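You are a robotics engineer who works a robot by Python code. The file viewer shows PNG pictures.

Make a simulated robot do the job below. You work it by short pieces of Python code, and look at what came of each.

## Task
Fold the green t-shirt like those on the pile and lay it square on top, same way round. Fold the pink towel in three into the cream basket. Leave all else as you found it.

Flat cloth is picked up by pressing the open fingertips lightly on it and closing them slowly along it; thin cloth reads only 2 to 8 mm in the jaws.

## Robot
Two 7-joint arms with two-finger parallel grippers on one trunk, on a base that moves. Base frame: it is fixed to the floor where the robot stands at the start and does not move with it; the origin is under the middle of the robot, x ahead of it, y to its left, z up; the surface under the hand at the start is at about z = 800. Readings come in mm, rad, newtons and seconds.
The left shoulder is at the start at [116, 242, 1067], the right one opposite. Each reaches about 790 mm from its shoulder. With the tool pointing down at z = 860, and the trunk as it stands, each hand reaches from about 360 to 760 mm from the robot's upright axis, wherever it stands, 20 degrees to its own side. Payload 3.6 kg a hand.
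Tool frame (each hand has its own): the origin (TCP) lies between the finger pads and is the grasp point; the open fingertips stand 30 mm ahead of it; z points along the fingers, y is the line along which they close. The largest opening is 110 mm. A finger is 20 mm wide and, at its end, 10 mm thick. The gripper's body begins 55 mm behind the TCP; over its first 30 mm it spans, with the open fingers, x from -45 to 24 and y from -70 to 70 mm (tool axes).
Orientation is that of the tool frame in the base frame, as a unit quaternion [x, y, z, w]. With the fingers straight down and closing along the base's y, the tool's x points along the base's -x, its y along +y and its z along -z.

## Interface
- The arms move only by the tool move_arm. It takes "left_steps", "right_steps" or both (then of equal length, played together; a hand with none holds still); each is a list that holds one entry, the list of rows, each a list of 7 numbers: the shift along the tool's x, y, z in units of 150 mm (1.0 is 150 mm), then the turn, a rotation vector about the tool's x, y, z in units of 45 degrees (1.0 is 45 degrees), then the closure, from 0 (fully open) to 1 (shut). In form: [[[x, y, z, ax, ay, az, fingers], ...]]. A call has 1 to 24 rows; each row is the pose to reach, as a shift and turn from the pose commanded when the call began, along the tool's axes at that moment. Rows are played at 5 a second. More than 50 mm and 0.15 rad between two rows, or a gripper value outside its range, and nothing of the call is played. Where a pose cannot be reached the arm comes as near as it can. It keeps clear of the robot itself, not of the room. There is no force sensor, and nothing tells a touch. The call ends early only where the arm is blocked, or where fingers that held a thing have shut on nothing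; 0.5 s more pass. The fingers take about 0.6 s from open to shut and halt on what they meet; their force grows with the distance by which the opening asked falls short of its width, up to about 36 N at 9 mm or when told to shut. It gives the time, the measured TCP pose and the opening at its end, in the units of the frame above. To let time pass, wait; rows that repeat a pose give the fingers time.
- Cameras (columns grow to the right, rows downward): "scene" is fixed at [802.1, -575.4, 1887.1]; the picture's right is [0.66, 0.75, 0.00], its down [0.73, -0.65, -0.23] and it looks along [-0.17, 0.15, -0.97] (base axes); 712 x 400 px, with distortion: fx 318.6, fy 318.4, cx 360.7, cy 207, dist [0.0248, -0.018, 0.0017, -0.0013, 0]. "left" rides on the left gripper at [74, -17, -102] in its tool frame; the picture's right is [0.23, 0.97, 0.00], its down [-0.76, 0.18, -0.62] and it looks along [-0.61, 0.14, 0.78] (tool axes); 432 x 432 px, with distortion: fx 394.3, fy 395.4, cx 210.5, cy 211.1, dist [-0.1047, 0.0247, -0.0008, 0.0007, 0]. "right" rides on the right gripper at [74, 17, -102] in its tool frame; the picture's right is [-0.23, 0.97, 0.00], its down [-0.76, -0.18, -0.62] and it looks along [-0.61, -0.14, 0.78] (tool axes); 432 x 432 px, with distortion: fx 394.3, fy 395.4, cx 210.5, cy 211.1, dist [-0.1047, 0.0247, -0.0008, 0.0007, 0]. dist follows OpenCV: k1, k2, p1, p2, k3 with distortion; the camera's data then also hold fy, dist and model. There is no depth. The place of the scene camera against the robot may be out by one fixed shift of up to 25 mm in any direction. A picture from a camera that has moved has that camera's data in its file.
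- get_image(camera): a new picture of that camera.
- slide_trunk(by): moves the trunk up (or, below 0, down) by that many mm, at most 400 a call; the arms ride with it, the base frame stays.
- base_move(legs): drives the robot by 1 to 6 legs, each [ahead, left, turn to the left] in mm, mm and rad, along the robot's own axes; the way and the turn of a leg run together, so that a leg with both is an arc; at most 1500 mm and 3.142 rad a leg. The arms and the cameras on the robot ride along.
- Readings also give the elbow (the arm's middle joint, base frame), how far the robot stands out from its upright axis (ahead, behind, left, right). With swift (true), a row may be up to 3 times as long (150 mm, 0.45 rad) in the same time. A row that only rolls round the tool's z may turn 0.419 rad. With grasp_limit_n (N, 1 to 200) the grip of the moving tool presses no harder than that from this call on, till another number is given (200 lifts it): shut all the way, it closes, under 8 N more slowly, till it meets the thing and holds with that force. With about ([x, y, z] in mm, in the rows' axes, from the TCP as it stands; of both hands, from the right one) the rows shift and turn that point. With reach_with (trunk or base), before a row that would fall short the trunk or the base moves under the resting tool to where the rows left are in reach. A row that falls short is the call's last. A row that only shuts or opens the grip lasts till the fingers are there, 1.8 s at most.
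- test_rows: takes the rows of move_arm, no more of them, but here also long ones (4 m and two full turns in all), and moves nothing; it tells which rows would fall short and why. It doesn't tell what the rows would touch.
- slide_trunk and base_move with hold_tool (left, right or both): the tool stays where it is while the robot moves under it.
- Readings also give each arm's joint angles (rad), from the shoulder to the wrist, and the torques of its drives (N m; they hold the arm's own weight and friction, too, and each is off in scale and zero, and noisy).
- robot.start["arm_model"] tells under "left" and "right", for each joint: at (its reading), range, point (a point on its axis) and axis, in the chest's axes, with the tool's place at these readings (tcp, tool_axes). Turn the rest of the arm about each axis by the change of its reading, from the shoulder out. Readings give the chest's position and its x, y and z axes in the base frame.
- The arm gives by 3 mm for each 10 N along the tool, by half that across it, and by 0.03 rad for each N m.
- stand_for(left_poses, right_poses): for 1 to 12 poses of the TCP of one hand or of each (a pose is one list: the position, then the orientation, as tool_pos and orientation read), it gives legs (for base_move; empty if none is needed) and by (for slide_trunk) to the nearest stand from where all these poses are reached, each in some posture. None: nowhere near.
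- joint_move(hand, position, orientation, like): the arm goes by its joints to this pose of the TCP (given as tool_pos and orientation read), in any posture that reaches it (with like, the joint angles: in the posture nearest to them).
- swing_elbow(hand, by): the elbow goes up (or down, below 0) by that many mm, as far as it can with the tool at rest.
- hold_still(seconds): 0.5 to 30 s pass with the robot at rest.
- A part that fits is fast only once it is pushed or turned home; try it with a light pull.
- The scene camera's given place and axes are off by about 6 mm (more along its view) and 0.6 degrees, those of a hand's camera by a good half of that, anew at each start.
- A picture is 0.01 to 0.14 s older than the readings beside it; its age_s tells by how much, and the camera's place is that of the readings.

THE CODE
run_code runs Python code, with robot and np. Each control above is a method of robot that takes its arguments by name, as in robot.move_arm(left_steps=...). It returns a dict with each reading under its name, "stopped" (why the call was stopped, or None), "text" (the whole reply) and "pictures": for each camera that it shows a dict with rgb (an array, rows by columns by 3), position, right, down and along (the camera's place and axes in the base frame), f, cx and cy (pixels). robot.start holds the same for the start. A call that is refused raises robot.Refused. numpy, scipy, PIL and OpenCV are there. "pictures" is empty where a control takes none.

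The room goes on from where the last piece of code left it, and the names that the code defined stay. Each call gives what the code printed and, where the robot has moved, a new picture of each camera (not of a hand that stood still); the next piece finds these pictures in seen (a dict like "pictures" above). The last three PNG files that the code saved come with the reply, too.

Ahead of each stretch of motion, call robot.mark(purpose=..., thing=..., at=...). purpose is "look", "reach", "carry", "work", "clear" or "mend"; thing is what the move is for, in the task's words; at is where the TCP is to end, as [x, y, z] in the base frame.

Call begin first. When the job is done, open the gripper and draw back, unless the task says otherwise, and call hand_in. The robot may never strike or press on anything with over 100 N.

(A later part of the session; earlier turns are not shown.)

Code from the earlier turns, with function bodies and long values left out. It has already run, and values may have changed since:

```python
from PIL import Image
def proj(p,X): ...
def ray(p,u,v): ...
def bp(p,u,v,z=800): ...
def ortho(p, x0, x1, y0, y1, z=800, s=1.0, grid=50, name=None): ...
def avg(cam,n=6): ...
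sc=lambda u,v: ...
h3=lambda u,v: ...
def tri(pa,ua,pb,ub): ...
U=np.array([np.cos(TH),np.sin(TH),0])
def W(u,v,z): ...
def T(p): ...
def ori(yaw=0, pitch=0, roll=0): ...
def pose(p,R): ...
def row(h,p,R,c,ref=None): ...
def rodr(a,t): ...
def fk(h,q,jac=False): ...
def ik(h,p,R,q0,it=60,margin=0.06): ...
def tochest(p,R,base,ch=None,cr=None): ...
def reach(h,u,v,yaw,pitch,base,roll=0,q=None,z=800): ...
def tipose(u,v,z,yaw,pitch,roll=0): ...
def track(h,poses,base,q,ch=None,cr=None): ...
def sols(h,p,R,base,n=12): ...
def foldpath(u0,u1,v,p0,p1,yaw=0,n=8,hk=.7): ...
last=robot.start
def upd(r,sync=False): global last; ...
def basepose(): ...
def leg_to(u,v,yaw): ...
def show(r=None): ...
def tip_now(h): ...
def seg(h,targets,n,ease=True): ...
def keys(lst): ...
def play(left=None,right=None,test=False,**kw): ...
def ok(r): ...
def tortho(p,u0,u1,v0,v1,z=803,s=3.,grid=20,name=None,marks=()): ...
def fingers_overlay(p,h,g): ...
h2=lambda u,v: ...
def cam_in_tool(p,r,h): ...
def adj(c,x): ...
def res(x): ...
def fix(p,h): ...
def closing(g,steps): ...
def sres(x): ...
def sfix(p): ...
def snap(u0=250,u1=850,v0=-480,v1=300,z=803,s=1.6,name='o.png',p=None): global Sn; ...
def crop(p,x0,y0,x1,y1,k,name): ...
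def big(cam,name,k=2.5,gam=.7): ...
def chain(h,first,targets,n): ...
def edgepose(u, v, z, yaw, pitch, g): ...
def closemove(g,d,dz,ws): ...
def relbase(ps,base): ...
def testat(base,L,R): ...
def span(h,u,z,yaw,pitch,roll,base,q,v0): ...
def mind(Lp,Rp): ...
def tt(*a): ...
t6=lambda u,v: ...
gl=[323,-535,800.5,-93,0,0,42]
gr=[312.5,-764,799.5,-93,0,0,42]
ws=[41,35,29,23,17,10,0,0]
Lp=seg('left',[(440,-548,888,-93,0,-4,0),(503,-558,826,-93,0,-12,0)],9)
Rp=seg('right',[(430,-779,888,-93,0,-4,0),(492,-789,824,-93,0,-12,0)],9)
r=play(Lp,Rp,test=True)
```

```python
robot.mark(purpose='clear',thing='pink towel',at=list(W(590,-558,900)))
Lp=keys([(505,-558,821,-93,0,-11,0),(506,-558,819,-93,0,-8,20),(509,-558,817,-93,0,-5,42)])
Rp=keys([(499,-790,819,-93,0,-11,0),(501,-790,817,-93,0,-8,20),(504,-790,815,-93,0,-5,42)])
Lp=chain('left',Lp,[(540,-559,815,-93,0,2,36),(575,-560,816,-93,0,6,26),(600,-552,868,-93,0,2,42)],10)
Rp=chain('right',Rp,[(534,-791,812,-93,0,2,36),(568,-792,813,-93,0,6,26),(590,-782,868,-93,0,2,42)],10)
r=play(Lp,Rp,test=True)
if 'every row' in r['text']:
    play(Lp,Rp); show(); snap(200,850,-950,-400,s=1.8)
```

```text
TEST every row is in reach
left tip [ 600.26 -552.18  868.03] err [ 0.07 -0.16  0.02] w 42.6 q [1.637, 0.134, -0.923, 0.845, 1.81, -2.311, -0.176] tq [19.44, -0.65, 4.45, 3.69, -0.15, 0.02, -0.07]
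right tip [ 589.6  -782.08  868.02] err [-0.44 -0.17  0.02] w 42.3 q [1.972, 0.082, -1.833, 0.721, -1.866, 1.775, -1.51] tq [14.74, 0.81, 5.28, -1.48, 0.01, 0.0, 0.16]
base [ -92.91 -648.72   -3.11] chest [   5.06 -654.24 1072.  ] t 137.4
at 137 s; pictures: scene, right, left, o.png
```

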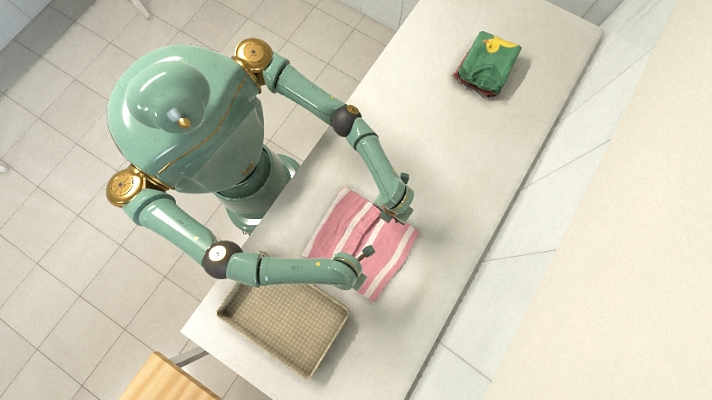

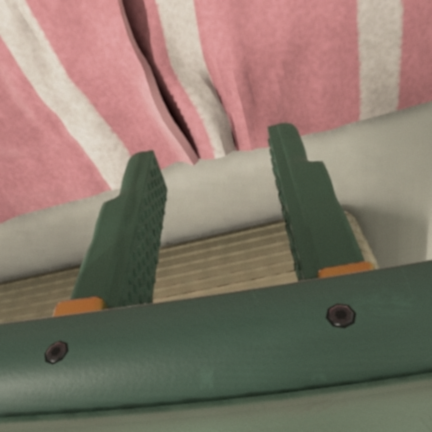

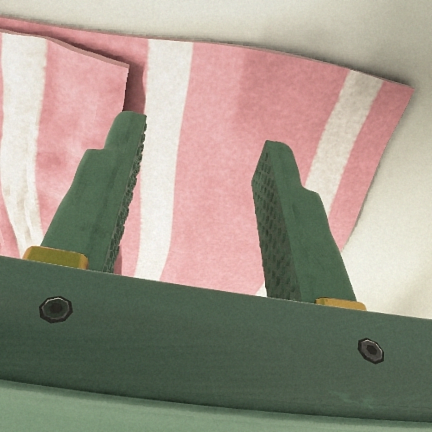

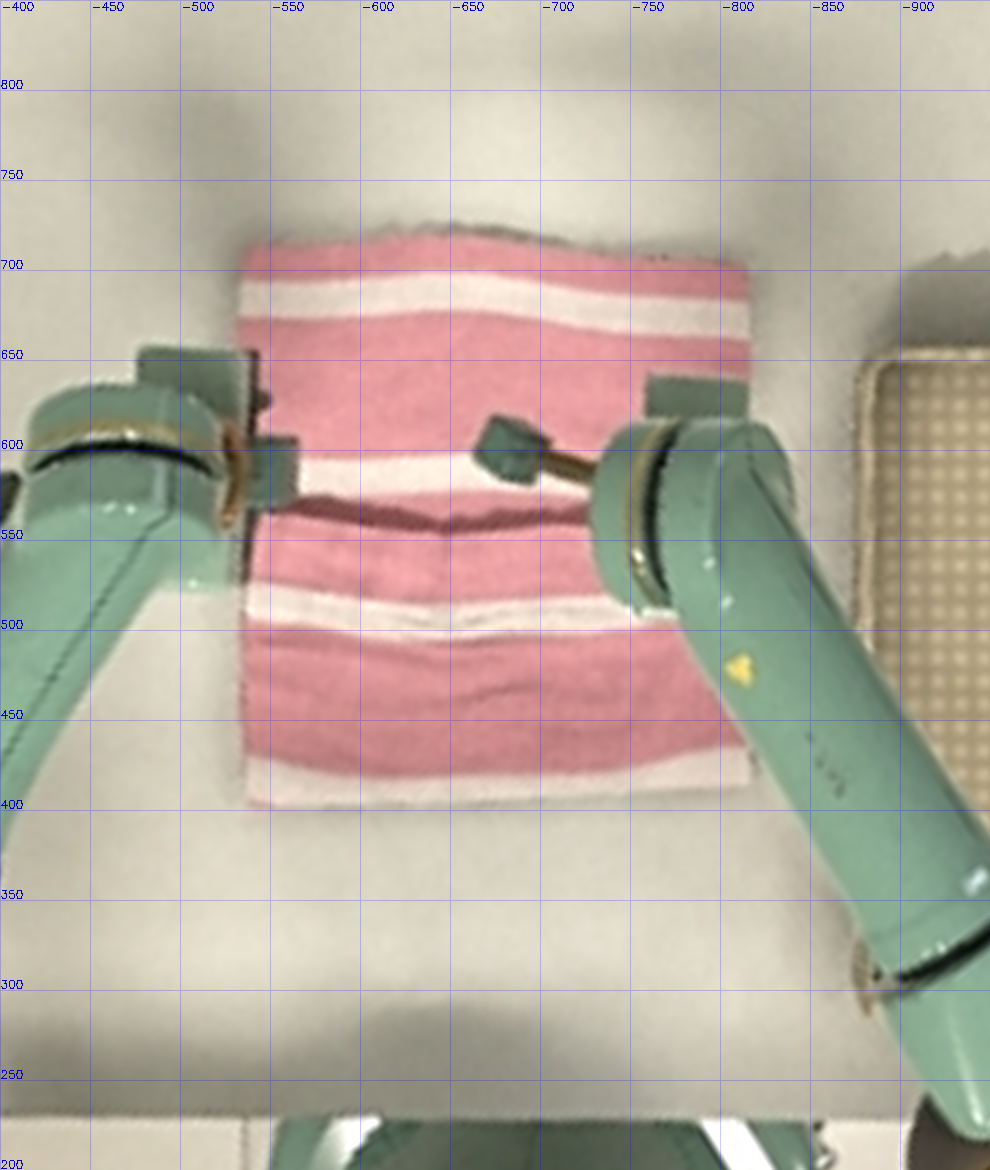

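```python
l12=big('left','l.png',2.5,.9);r12=big('right','r.png',2.5,.9)
a=tortho(l12,470,750,-680,-500,z=805,s=3.5);b=tortho(r12,470,750,-880,-700,z=805,s=3.5)
Image.fromarray(np.hstack([a,b])).save('h.png')
```

```text
at 137 s; pictures: l.png, r.png, h.png
```

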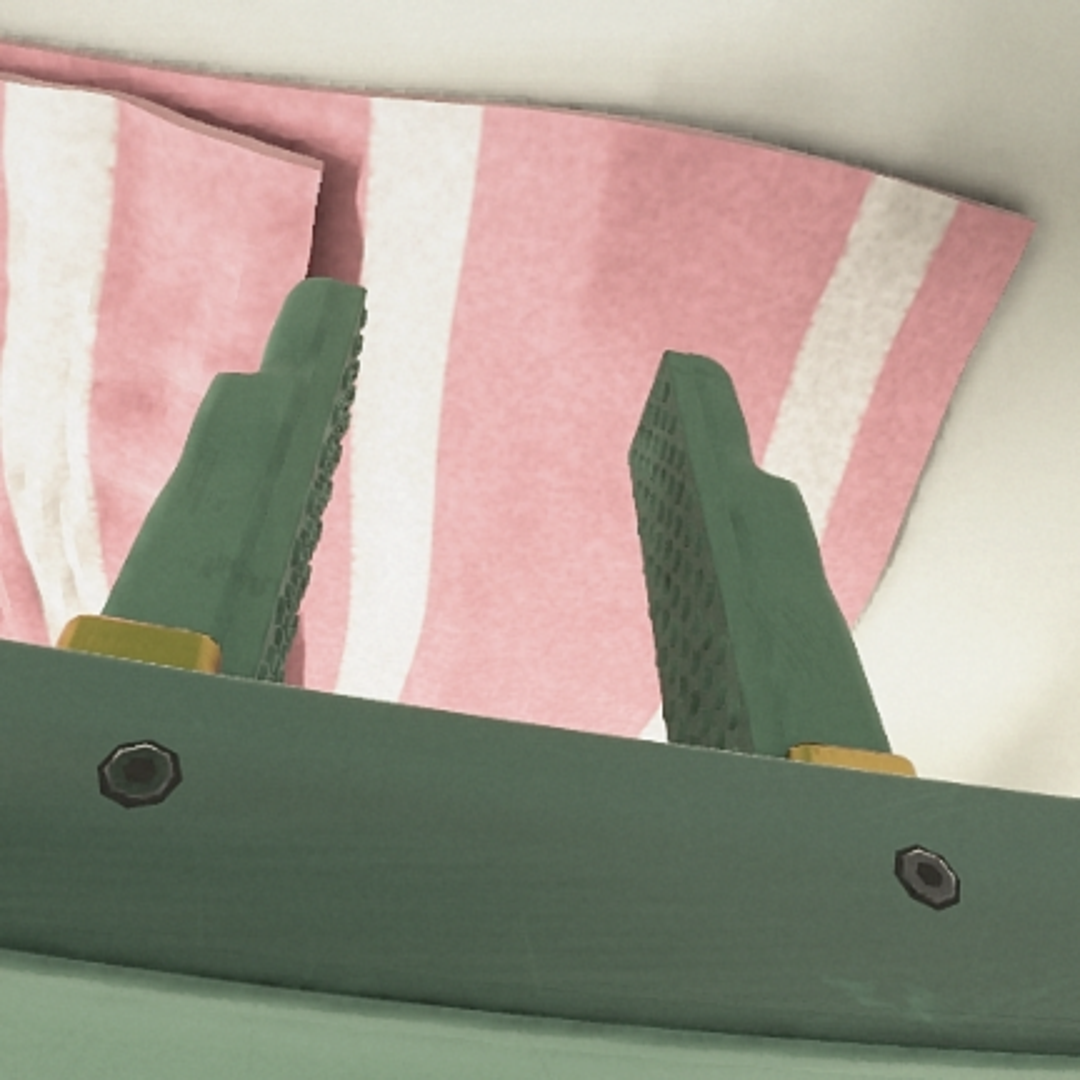

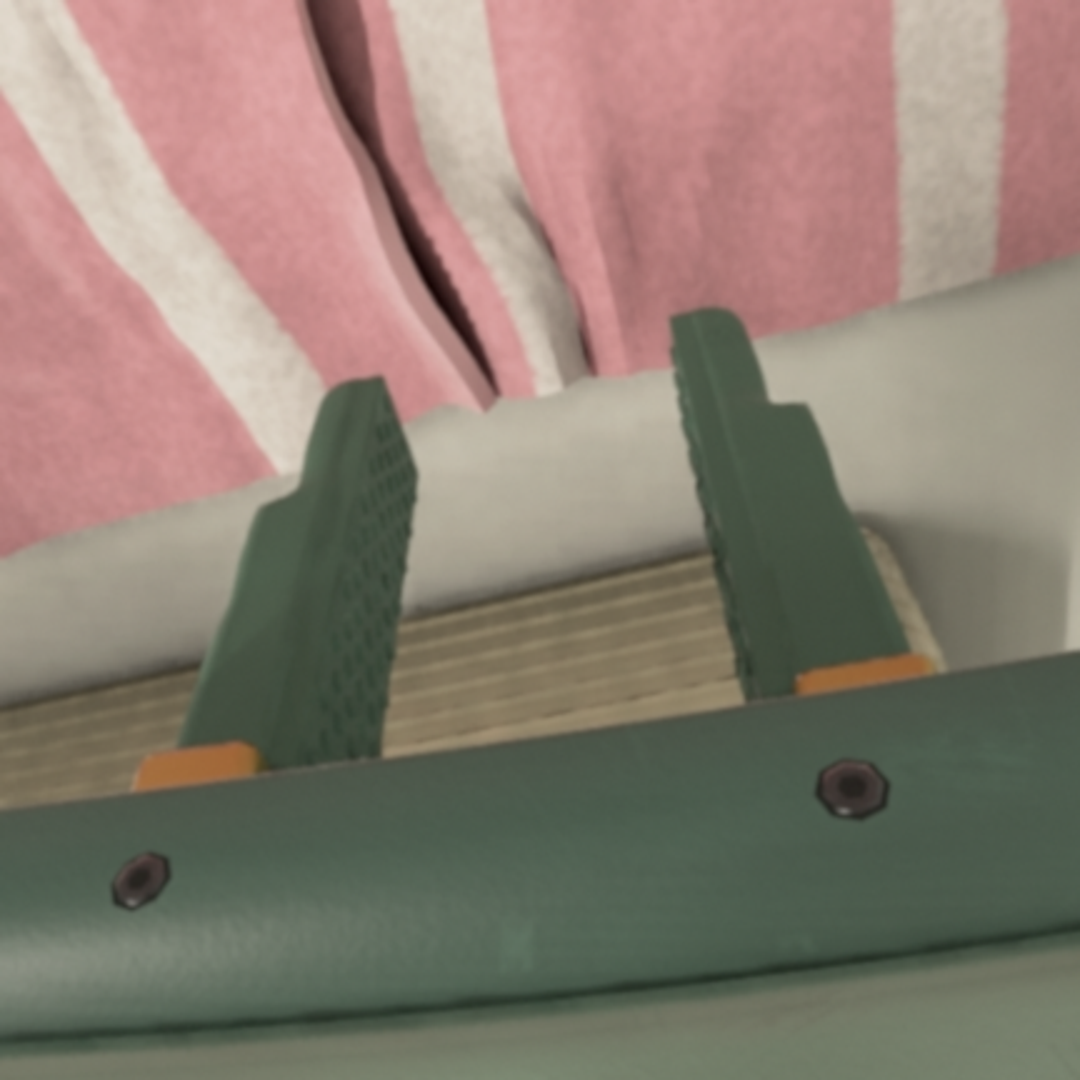

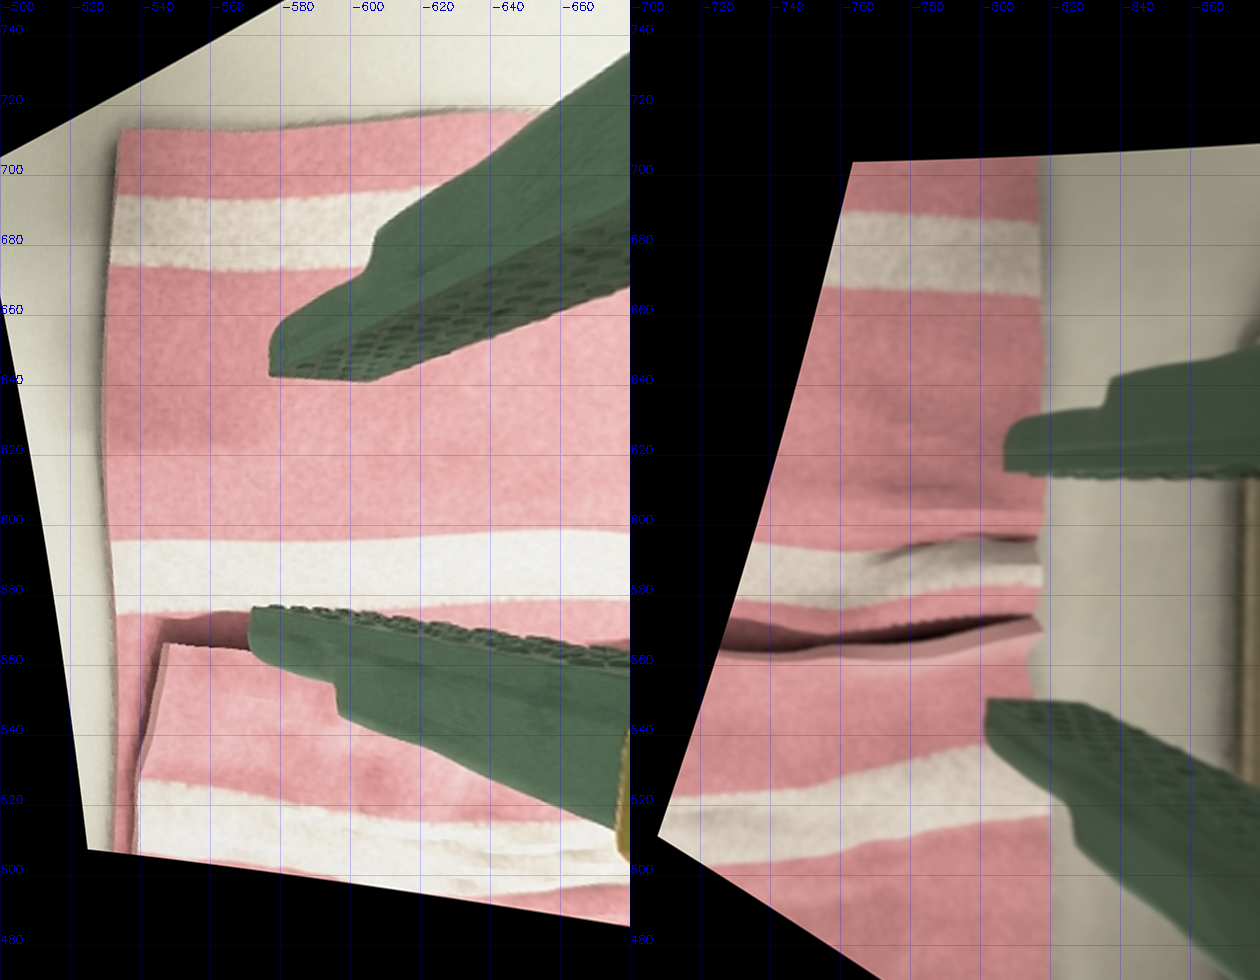

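```python
robot.mark(purpose='reach',thing='pink towel (far corners)',at=list(W(686,-557,833)))
upd(robot.base_move(legs=[leg_to(0,-655,-3.1)]),True); show()
l13=fix(avg('left',2),'left');r13=fix(avg('right',2),'right')
a=tortho(l13,620,770,-650,-500,z=803,s=4);b=tortho(r13,620,770,-870,-720,z=803,s=4)
Image.fromarray(np.hstack([a,b])).save('h.png')
```

```text
left tip [ 691.08 -556.89  867.93] err [0. 0. 0.] w 42.6 q [1.637, 0.134, -0.923, 0.845, 1.81, -2.313, -0.176] tq [19.56, -0.1, 4.65, 3.85, -0.17, 0.02, -0.08]
right tip [ 680.76 -786.69  868.32] err [0. 0. 0.] w 42.3 q [1.972, 0.082, -1.833, 0.721, -1.866, 1.775, -1.51] tq [14.84, 0.04, 5.47, -1.14, -0.01, -0.04, 0.11]
base [   5.54 -654.38   -2.94] chest [  96.02 -659.93 1072.  ] t 139.9
at 140 s; pictures: scene, right, left, h.png
```

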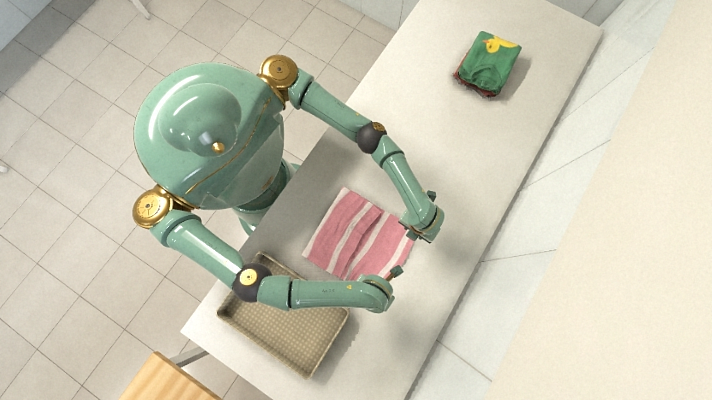

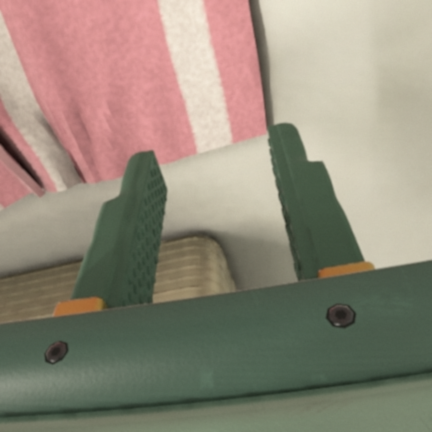

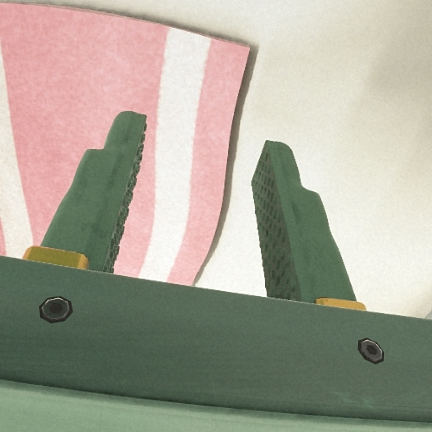

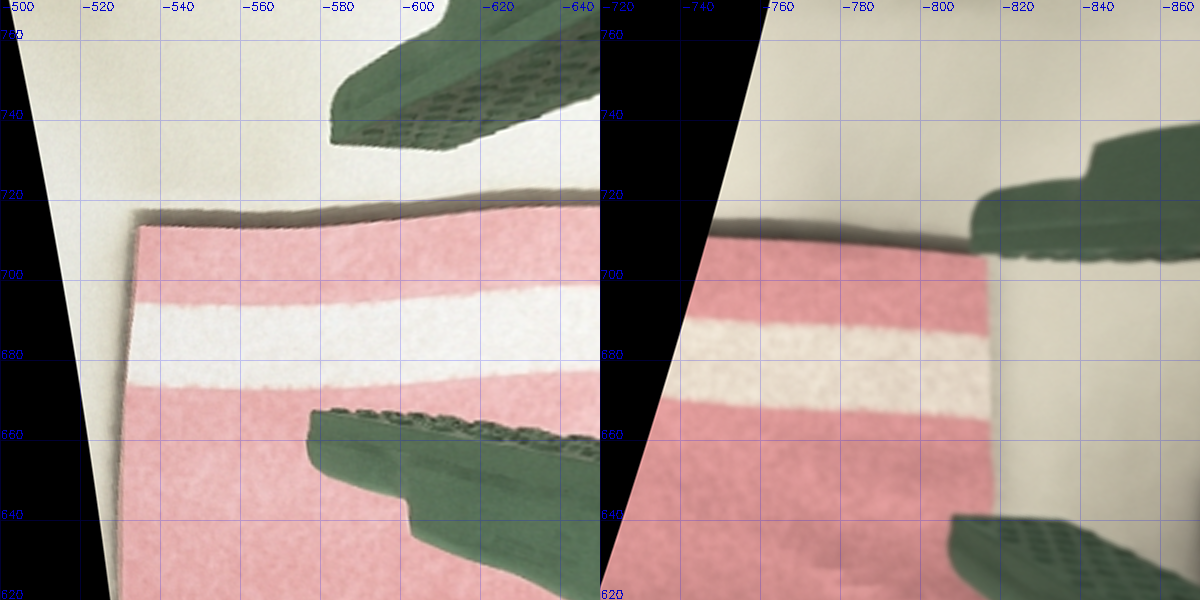

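```python
gl=[686.5,-558,801,-91,0,0,42]; gr=[681.5,-793,799,-93,0,0,42]
Lp,Rp=seg('left',[gl],6),seg('right',[gr],6)
r=play(Lp,Rp,test=True)
if 'every row' in r['text']:
    play(Lp,Rp); show()
```

```text
TEST every row is in reach
left tip [ 686.22 -558.03  803.2 ] err [-0.53  0.01  2.2 ] w 42.3 q [1.539, 0.113, -0.934, 0.791, 1.677, -2.161, -0.265] tq [16.74, -1.18, 3.35, 3.14, 0.17, 0.06, -0.04]
right tip [ 681.21 -792.49  802.7 ] err [-0.4   0.36  3.7 ] w 42.3 q [1.843, 0.044, -1.84, 0.606, -1.859, 1.695, -1.545] tq [11.22, 0.64, 2.61, -0.47, -0.03, 0.38, 0.12]
base [   5.45 -654.35   -2.94] chest [  95.06 -659.66 1072.4 ] t 141.5
at 142 s; pictures: scene, right, left
```

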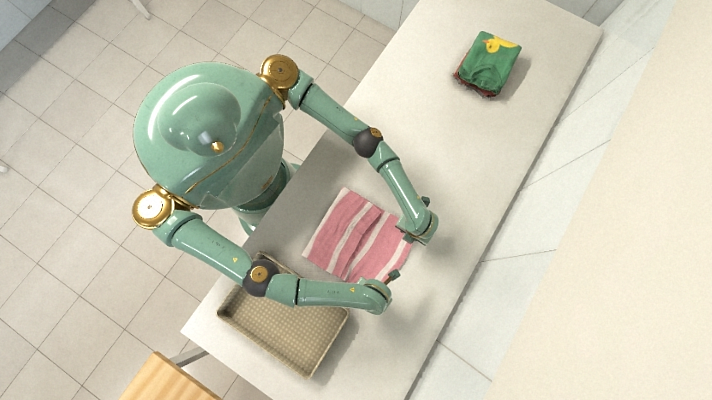

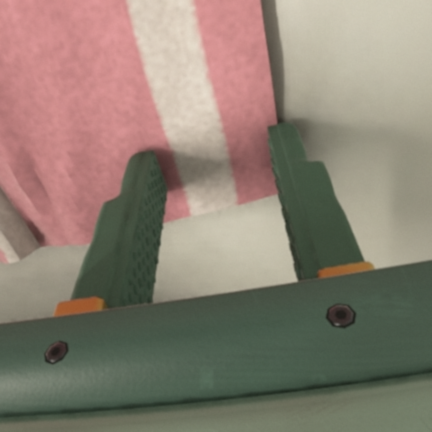

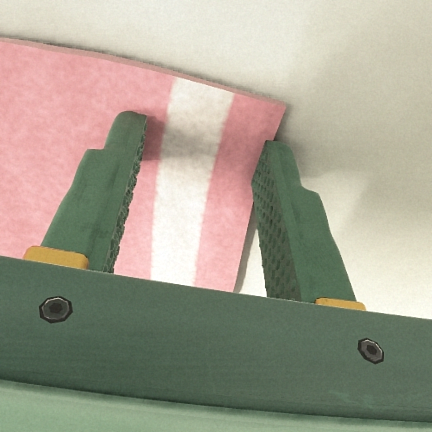

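```python
ws=[42,36,30,24,17,10,0,0]
play(closemove(gl,(-17,0),-1,ws),closemove(gr,(0,0),0,ws)); show()
if min(last['left_grip_width'],last['right_grip_width'])>3:
    robot.mark(purpose='work',thing='pink towel (fold far third over)',at=list(W(462,-560,862)))
    Lp=seg('left',[(656,-558,845,-91,0,0,0),(622,-558,885,-91,0,0,0),(565,-559,904,-90,0,3,0),(515,-560,878,-90,0,6,0),(470,-561,836,-90,0,8,0)],16)
    Rp=seg('right',[(668,-793,848,-93,0,0,0),(630,-793,892,-92,0,0,0),(570,-793,910,-90,0,3,0),(520,-794,880,-90,0,6,0),(476,-795,836,-90,0,8,0)],16)
    r=play(Lp,Rp,test=True)
    if 'every row' in r['text']:
        play(Lp,Rp); show()
snap(300,750,-900,-450,s=2.2);
```

```text
left tip [ 669.48 -558.59  803.  ] err [-0.22 -0.51  3.  ] w 4.5 q [1.496, 0.173, -0.942, 0.949, 1.747, -2.232, -0.143] tq [15.18, 0.59, 3.43, 2.6, -0.17, -0.15, -0.11]
right tip [ 680.74 -792.47  802.8 ] err [-0.97  0.52  3.8 ] w 4.2 q [1.847, 0.044, -1.843, 0.611, -1.862, 1.695, -1.536] tq [11.6, 0.1, 3.17, -0.88, -0.01, -0.18, 0.05]
base [   5.42 -654.45   -2.94] chest [  94.88 -659.92 1072.1 ] t 143.7
TEST every row is in reach
left tip [ 469.64 -561.64  836.38] err [-0.28 -0.58  0.39] w 4.5 q [1.484, 0.583, -1.216, 2.128, 2.107, -2.327, 0.768] tq [13.24, 0.85, 6.72, 1.35, -0.29, -0.46, -0.1]
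right tip [ 475.7  -794.68  836.29] err [-0.25  0.13  0.29] w 4.2 q [2.014, 0.6, -1.808, 2.061, -2.133, 1.616, -0.639] tq [10.36, 0.66, 7.51, -0.93, -0.14, 0.33, -0.03]
base [   5.45 -654.35   -2.94] chest [  95.67 -660.04 1072.6 ] t 147.3
at 147 s; pictures: scene, right, left, o.png
```

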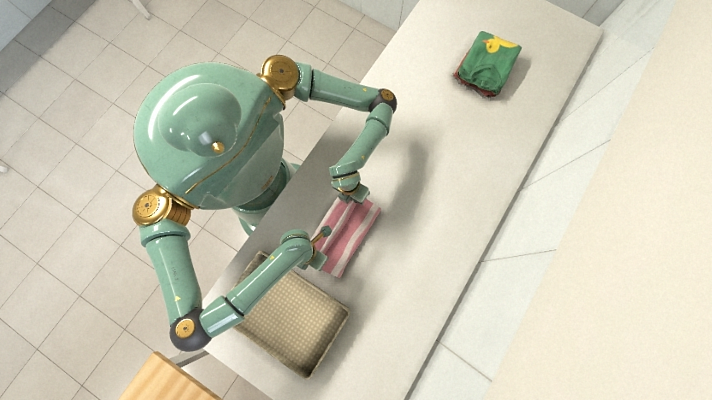

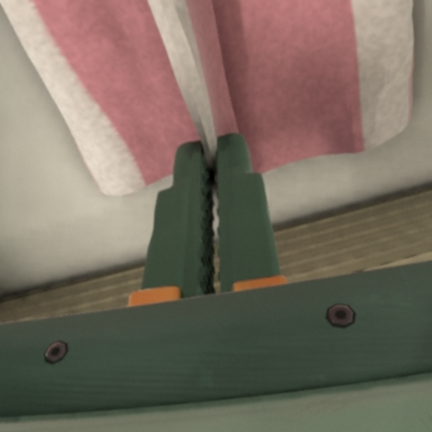

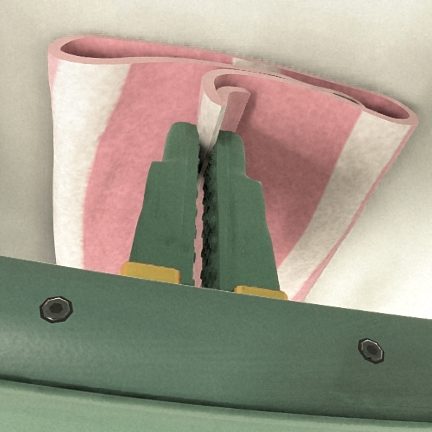

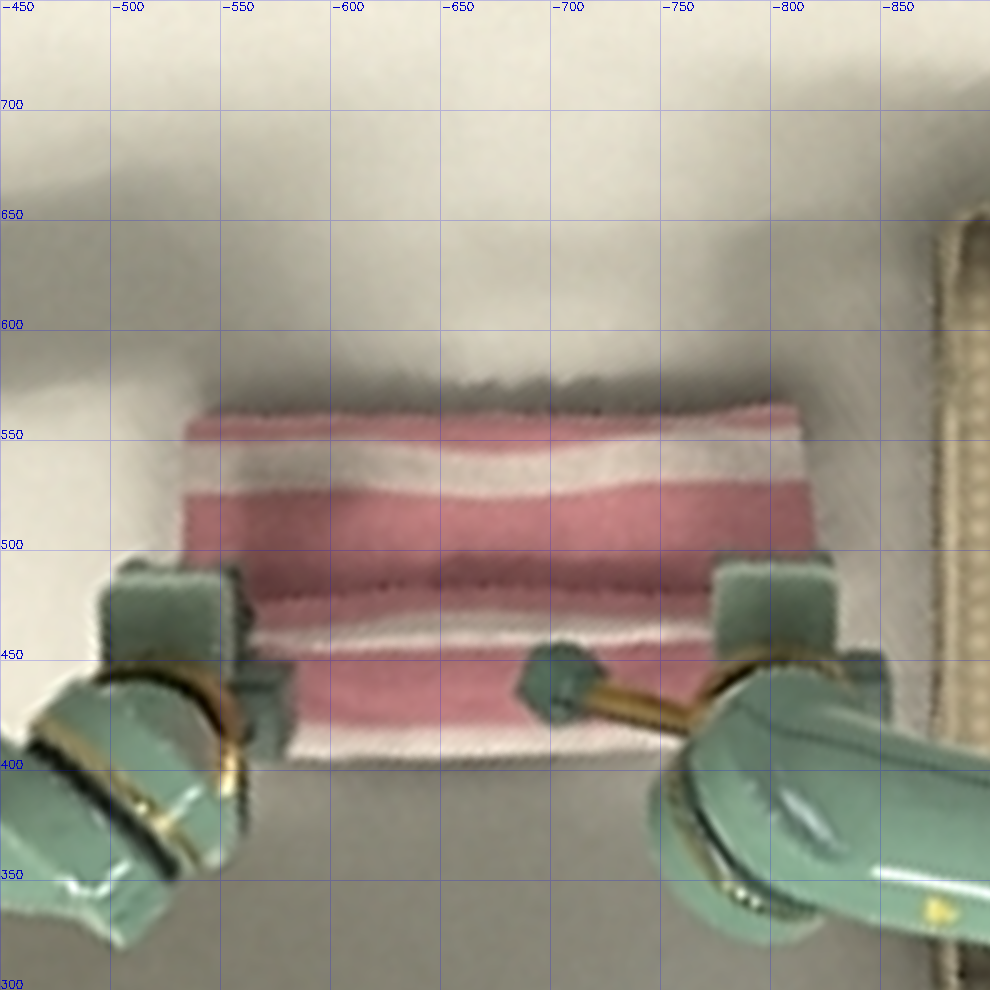

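```python
robot.mark(purpose='clear',thing='pink towel',at=list(W(415,-555,900)))
Lp=keys([(464,-561,830,-90,0,7,0),(462,-561,828,-90,0,5,20),(459,-561,827,-90,0,2,42)])
Rp=keys([(470,-795,830,-90,0,7,0),(468,-795,828,-90,0,5,20),(465,-795,827,-90,0,2,42)])
Lp=chain('left',Lp,[(428,-561,827,-90,0,-4,36),(396,-561,831,-90,0,-9,26),(410,-553,878,-90,0,-6,50)],10)
Rp=chain('right',Rp,[(434,-795,827,-90,0,-4,36),(402,-795,831,-90,0,-9,26),(416,-785,878,-90,0,-6,50)],10)
r=play(Lp,Rp,test=True)
if 'every row' in r['text']:
    play(Lp,Rp); show(); snap(300,750,-900,-450,s=2.2)
    l14=fix(avg('left',2),'left');r14=fix(avg('right',2),'right')
    a=tortho(l14,370,590,-660,-500,z=815,s=4);b=tortho(r14,370,590,-870,-710,z=815,s=4)
    Image.fromarray(np.hstack([a,b])).save('h.png')
```

```text
TEST every row is in reach
left tip [ 410.02 -553.13  878.16] err [ 0.01 -0.11  0.16] w 50.1 q [1.677, 0.628, -1.278, 2.162, 2.492, -2.267, 0.838] tq [13.24, 0.53, 6.86, 0.49, -0.01, 0.03, -0.07]
right tip [ 415.63 -784.85  878.08] err [-0.27  0.04  0.06] w 49.8 q [2.07, 0.585, -1.721, 2.068, -1.861, 1.78, -0.726] tq [10.17, 0.09, 7.42, -0.53, 0.06, 0.13, 0.1]
base [   5.45 -654.35   -2.94] chest [  96.13 -659.55 1071.6 ] t 150.3
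at 150 s; pictures: scene, right, left, o.png, h.png
```

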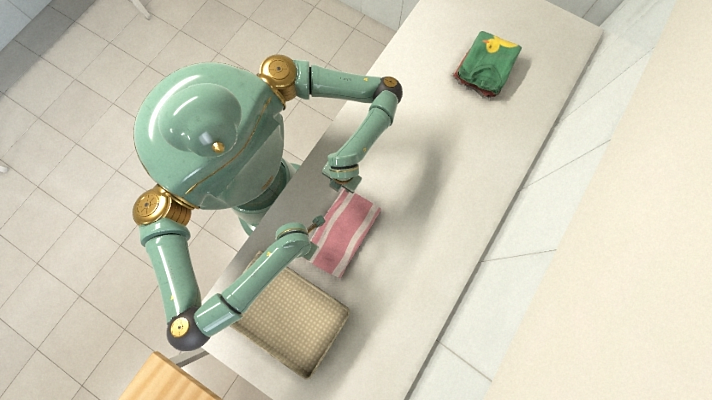

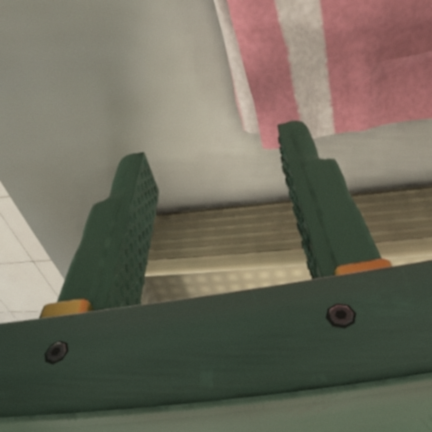

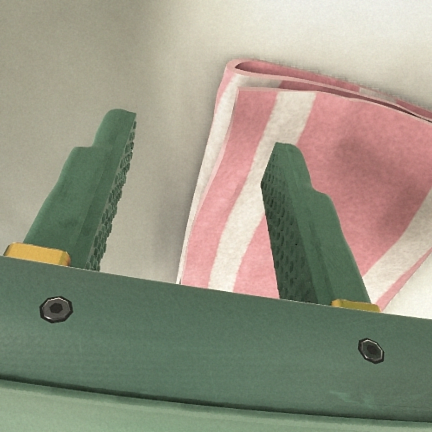

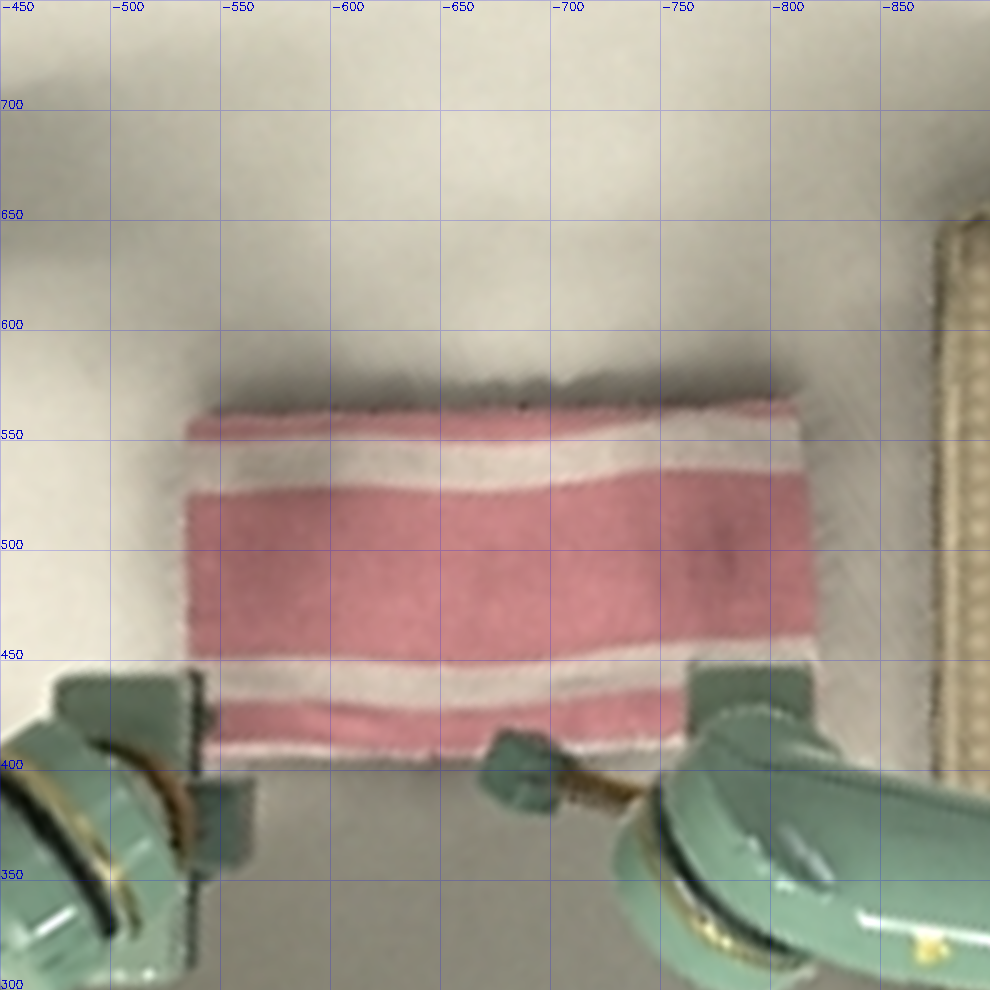

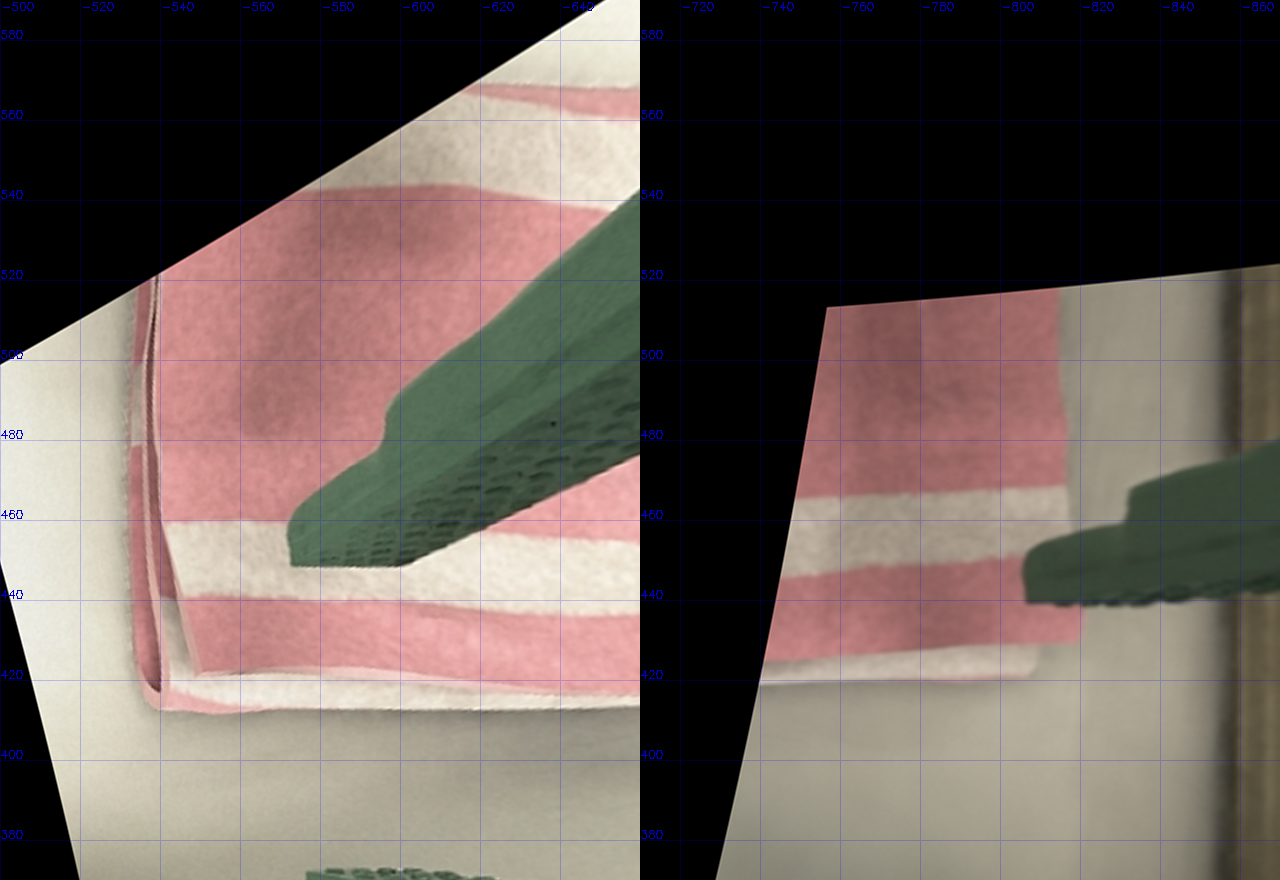

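```python
bb=(-35,-880,-20)
testat(bb,[(560,-1000,990,-135,0,0,0),(582,-1040,995,-180,0,0,0),(582,-1048,910,-180,0,0,0),(582,-972,815,-180,0,0,0),(582,-950,930,-180,0,0,60)],
          [(400,-1130,990,-135,0,0,0),(370,-1040,995,-180,0,0,0),(370,-1048,910,-180,0,0,0),(370,-972,815,-180,0,0,0),(370,-950,930,-180,0,0,60)])
robot.mark(purpose='reach',thing='pink towel (folded, near edge)',at=list(W(449,-571,836)))
gl=[449,-571,806,-89,0,0,48]; gr=[457,-781,804,-88,0,0,48]
Lp=seg('left',[(443,-568,850,-89,0,0,48),gl],7);Rp=seg('right',[(451,-782,850,-88,0,0,48),gr],7)
r=play(Lp,Rp,test=True)
if 'every row' in r['text']:
    play(Lp,Rp); show()
```

```text
(-35, -880, -20) TEST every row is in reach
TEST every row is in reach
left tip [ 449.05 -571.63  809.7 ] err [-0.16 -0.56  3.7 ] w 47.4 q [1.454, 0.553, -1.262, 2.072, 2.14, -2.272, 0.757] tq [10.66, 1.37, 3.96, 1.56, -0.02, -0.01, -0.05]
right tip [ 457.09 -781.35  806.5 ] err [-0.09 -0.41  2.5 ] w 47.1 q [1.943, 0.539, -1.819, 1.988, -2.058, 1.616, -0.7] tq [9.29, 0.12, 5.65, 0.15, -0.04, -0.04, 0.08]
base [   5.42 -654.45   -2.94] chest [  95.   -659.85 1072.  ] t 152.3
at 152 s; pictures: scene, right, left
```

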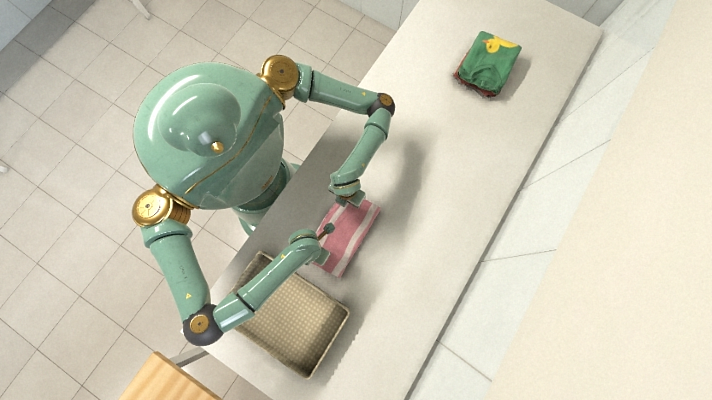

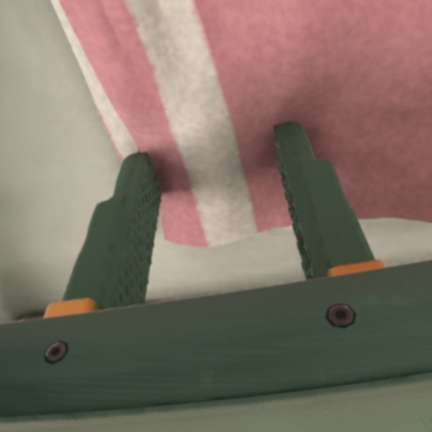

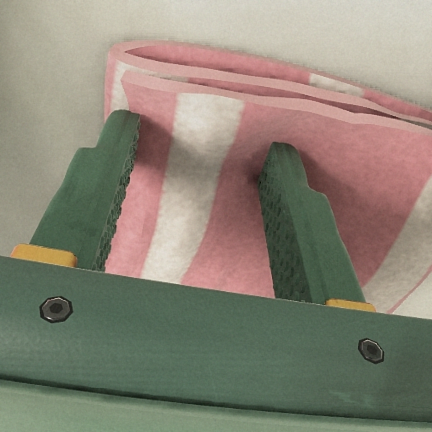

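```python
ws=[48,42,36,30,24,17,0,0]
play(closemove(gl,(17,0),0,ws),closemove(gr,(17,0),-1,ws)); show()
if min(last['left_grip_width'],last['right_grip_width'])>4:
    robot.mark(purpose='carry',thing='pink towel (into the cream basket)',at=list(W(582,-972,845)))
    play(seg('left',[(476,-571,875,-89,0,0,0)],5),seg('right',[(484,-781,875,-88,0,0,0)],5)); show()
snap(300,750,-900,-450,s=2.2);
```

```text
left tip [ 464.76 -572.38  810.4 ] err [-1.14 -1.3   4.4 ] w 10.2 q [1.443, 0.534, -1.23, 2.0, 2.149, -2.297, 0.71] tq [10.48, 2.23, 4.36, 0.35, -0.88, -0.59, -0.08]
right tip [ 472.73 -780.14  806.7 ] err [-1.37  0.7   3.7 ] w 9.6 q [1.943, 0.524, -1.819, 1.922, -2.04, 1.613, -0.749] tq [8.72, 0.61, 5.35, -0.53, -0.53, -0.09, 0.09]
base [   5.42 -654.45   -2.94] chest [  94.62 -659.74 1071.7 ] t 154.3
left tip [ 476.18 -571.41  875.4 ] err [ 0.34 -0.43  0.4 ] w 9.3 q [1.644, 0.532, -1.243, 1.963, 2.367, -2.339, 0.757] tq [14.21, 0.18, 7.41, 1.24, -0.2, -0.12, -0.09]
right tip [ 484.18 -781.08  875.1 ] err [ 0.12 -0.21  0.1 ] w 8.7 q [2.077, 0.524, -1.761, 1.883, -1.929, 1.728, -0.855] tq [11.11, 0.2, 7.92, -1.17, -0.08, 0.12, 0.04]
base [   5.45 -654.35   -2.94] chest [  96.29 -659.7  1072.2 ] t 155.9
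at 156 s; pictures: scene, right, left, o.png
```

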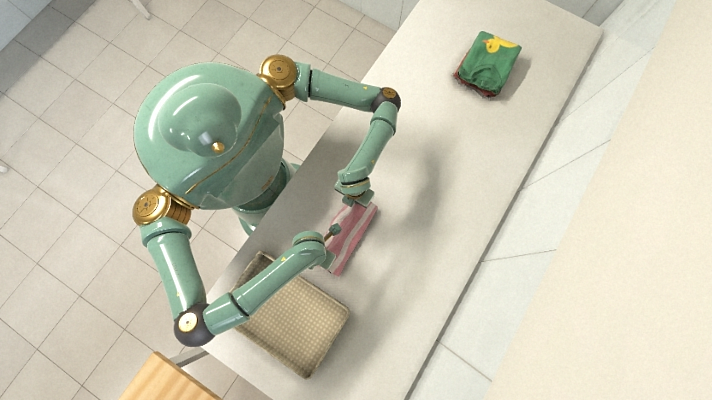

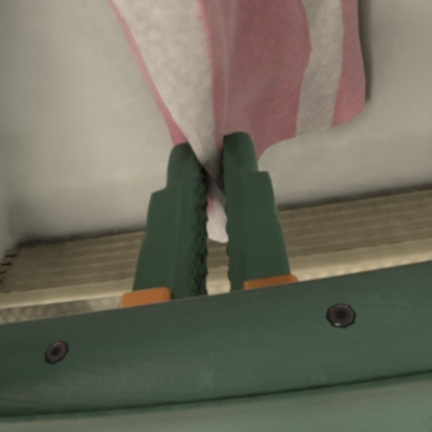

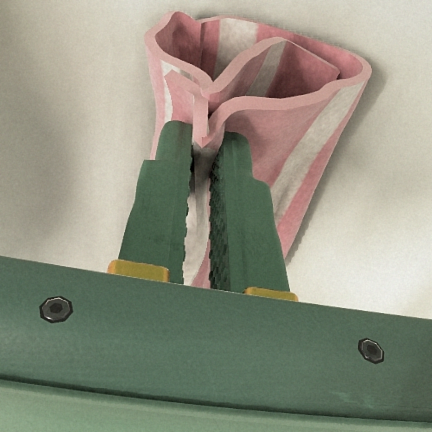

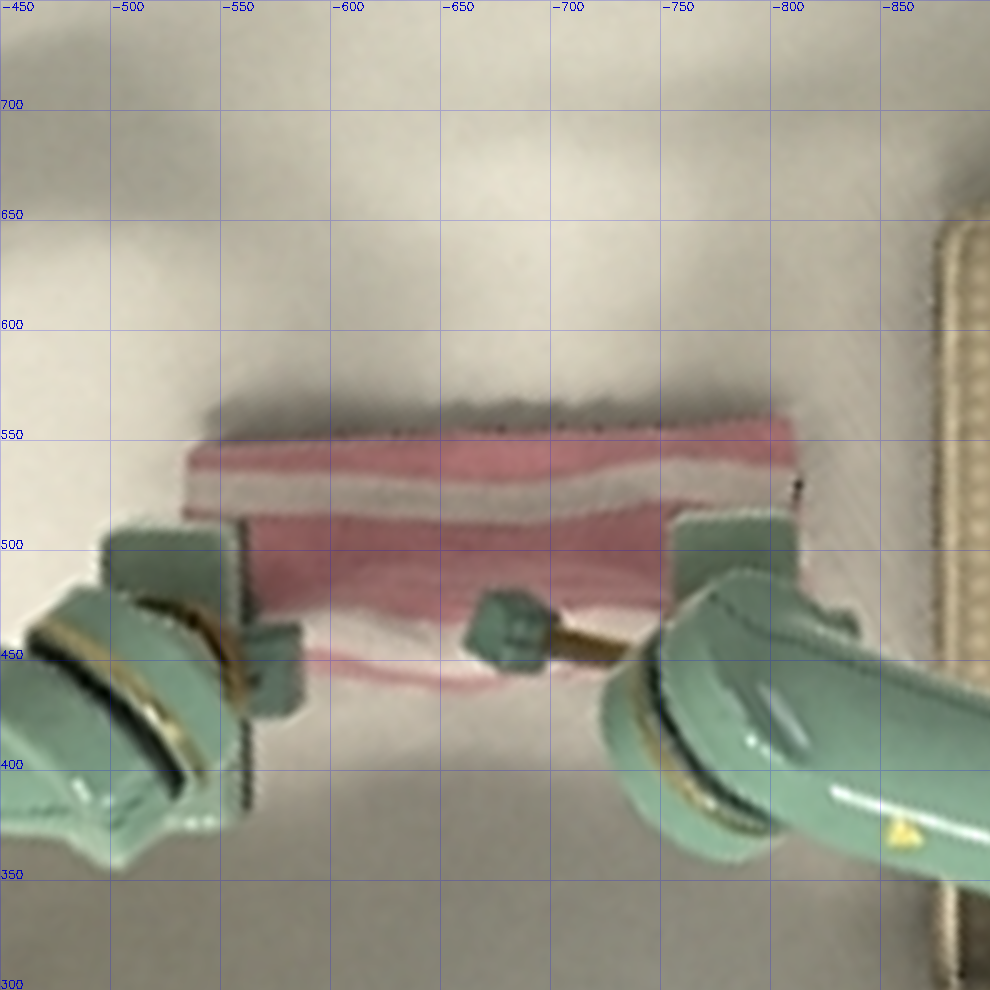

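```python
robot.mark(purpose='mend',thing='pink towel (set down to grip all layers)',at=list(W(449,-571,840)))
gl2=[465,-571,809,-89,0,0,0]; gr2=[473,-781,806,-88,0,0,0]
Lp=seg('left',[gl2],6)+keys([[465-17*f,-571,809,-89,0,0,w] for f,w in ((.25,20),(.5,29),(.75,39),(1,48))])
Rp=seg('right',[gr2],6)+keys([[473-17*f,-781,806,-88,0,0,w] for f,w in ((.25,20),(.5,29),(.75,39),(1,48))])
Lp=chain('left',Lp,[(446,-570,830,-89,0,2,50),(432,-566,850,-89,0,7,54)],4)
Rp=chain('right',Rp,[(454,-781,828,-88,0,2,50),(440,-779,850,-88,0,7,54)],4)
r=play(Lp,Rp,test=True)
if 'every row' in r['text']:
    play(Lp,Rp); show(); snap(300,750,-900,-450,s=2.2)
    l15=big('left','l.png',2,.9);r15=fix(avg('right',2),'right')
    a=tortho(l15,370,590,-660,-500,z=812,s=4);b=tortho(r15,370,590,-870,-710,z=812,s=4)
    Image.fromarray(np.hstack([a,b])).save('h.png')
```

```text
TEST every row is in reach
left tip [ 431.8  -565.7   849.54] err [-0.32  0.27 -0.48] w 52.8 q [1.578, 0.585, -1.285, 2.25, 2.196, -2.307, 0.934] tq [13.36, -0.17, 6.86, 0.97, -0.11, -0.17, -0.07]
right tip [ 440.36 -779.49  850.22] err [ 0.36 -0.55  0.22] w 52.5 q [2.046, 0.579, -1.775, 2.168, -2.108, 1.662, -0.572] tq [10.46, -0.42, 7.84, -0.92, -0.03, 0.07, 0.01]
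base [   5.45 -654.35   -2.94] chest [  96.92 -659.67 1071.  ] t 159.2
at 159 s; pictures: scene, right, left, o.png, l.png, h.png
```

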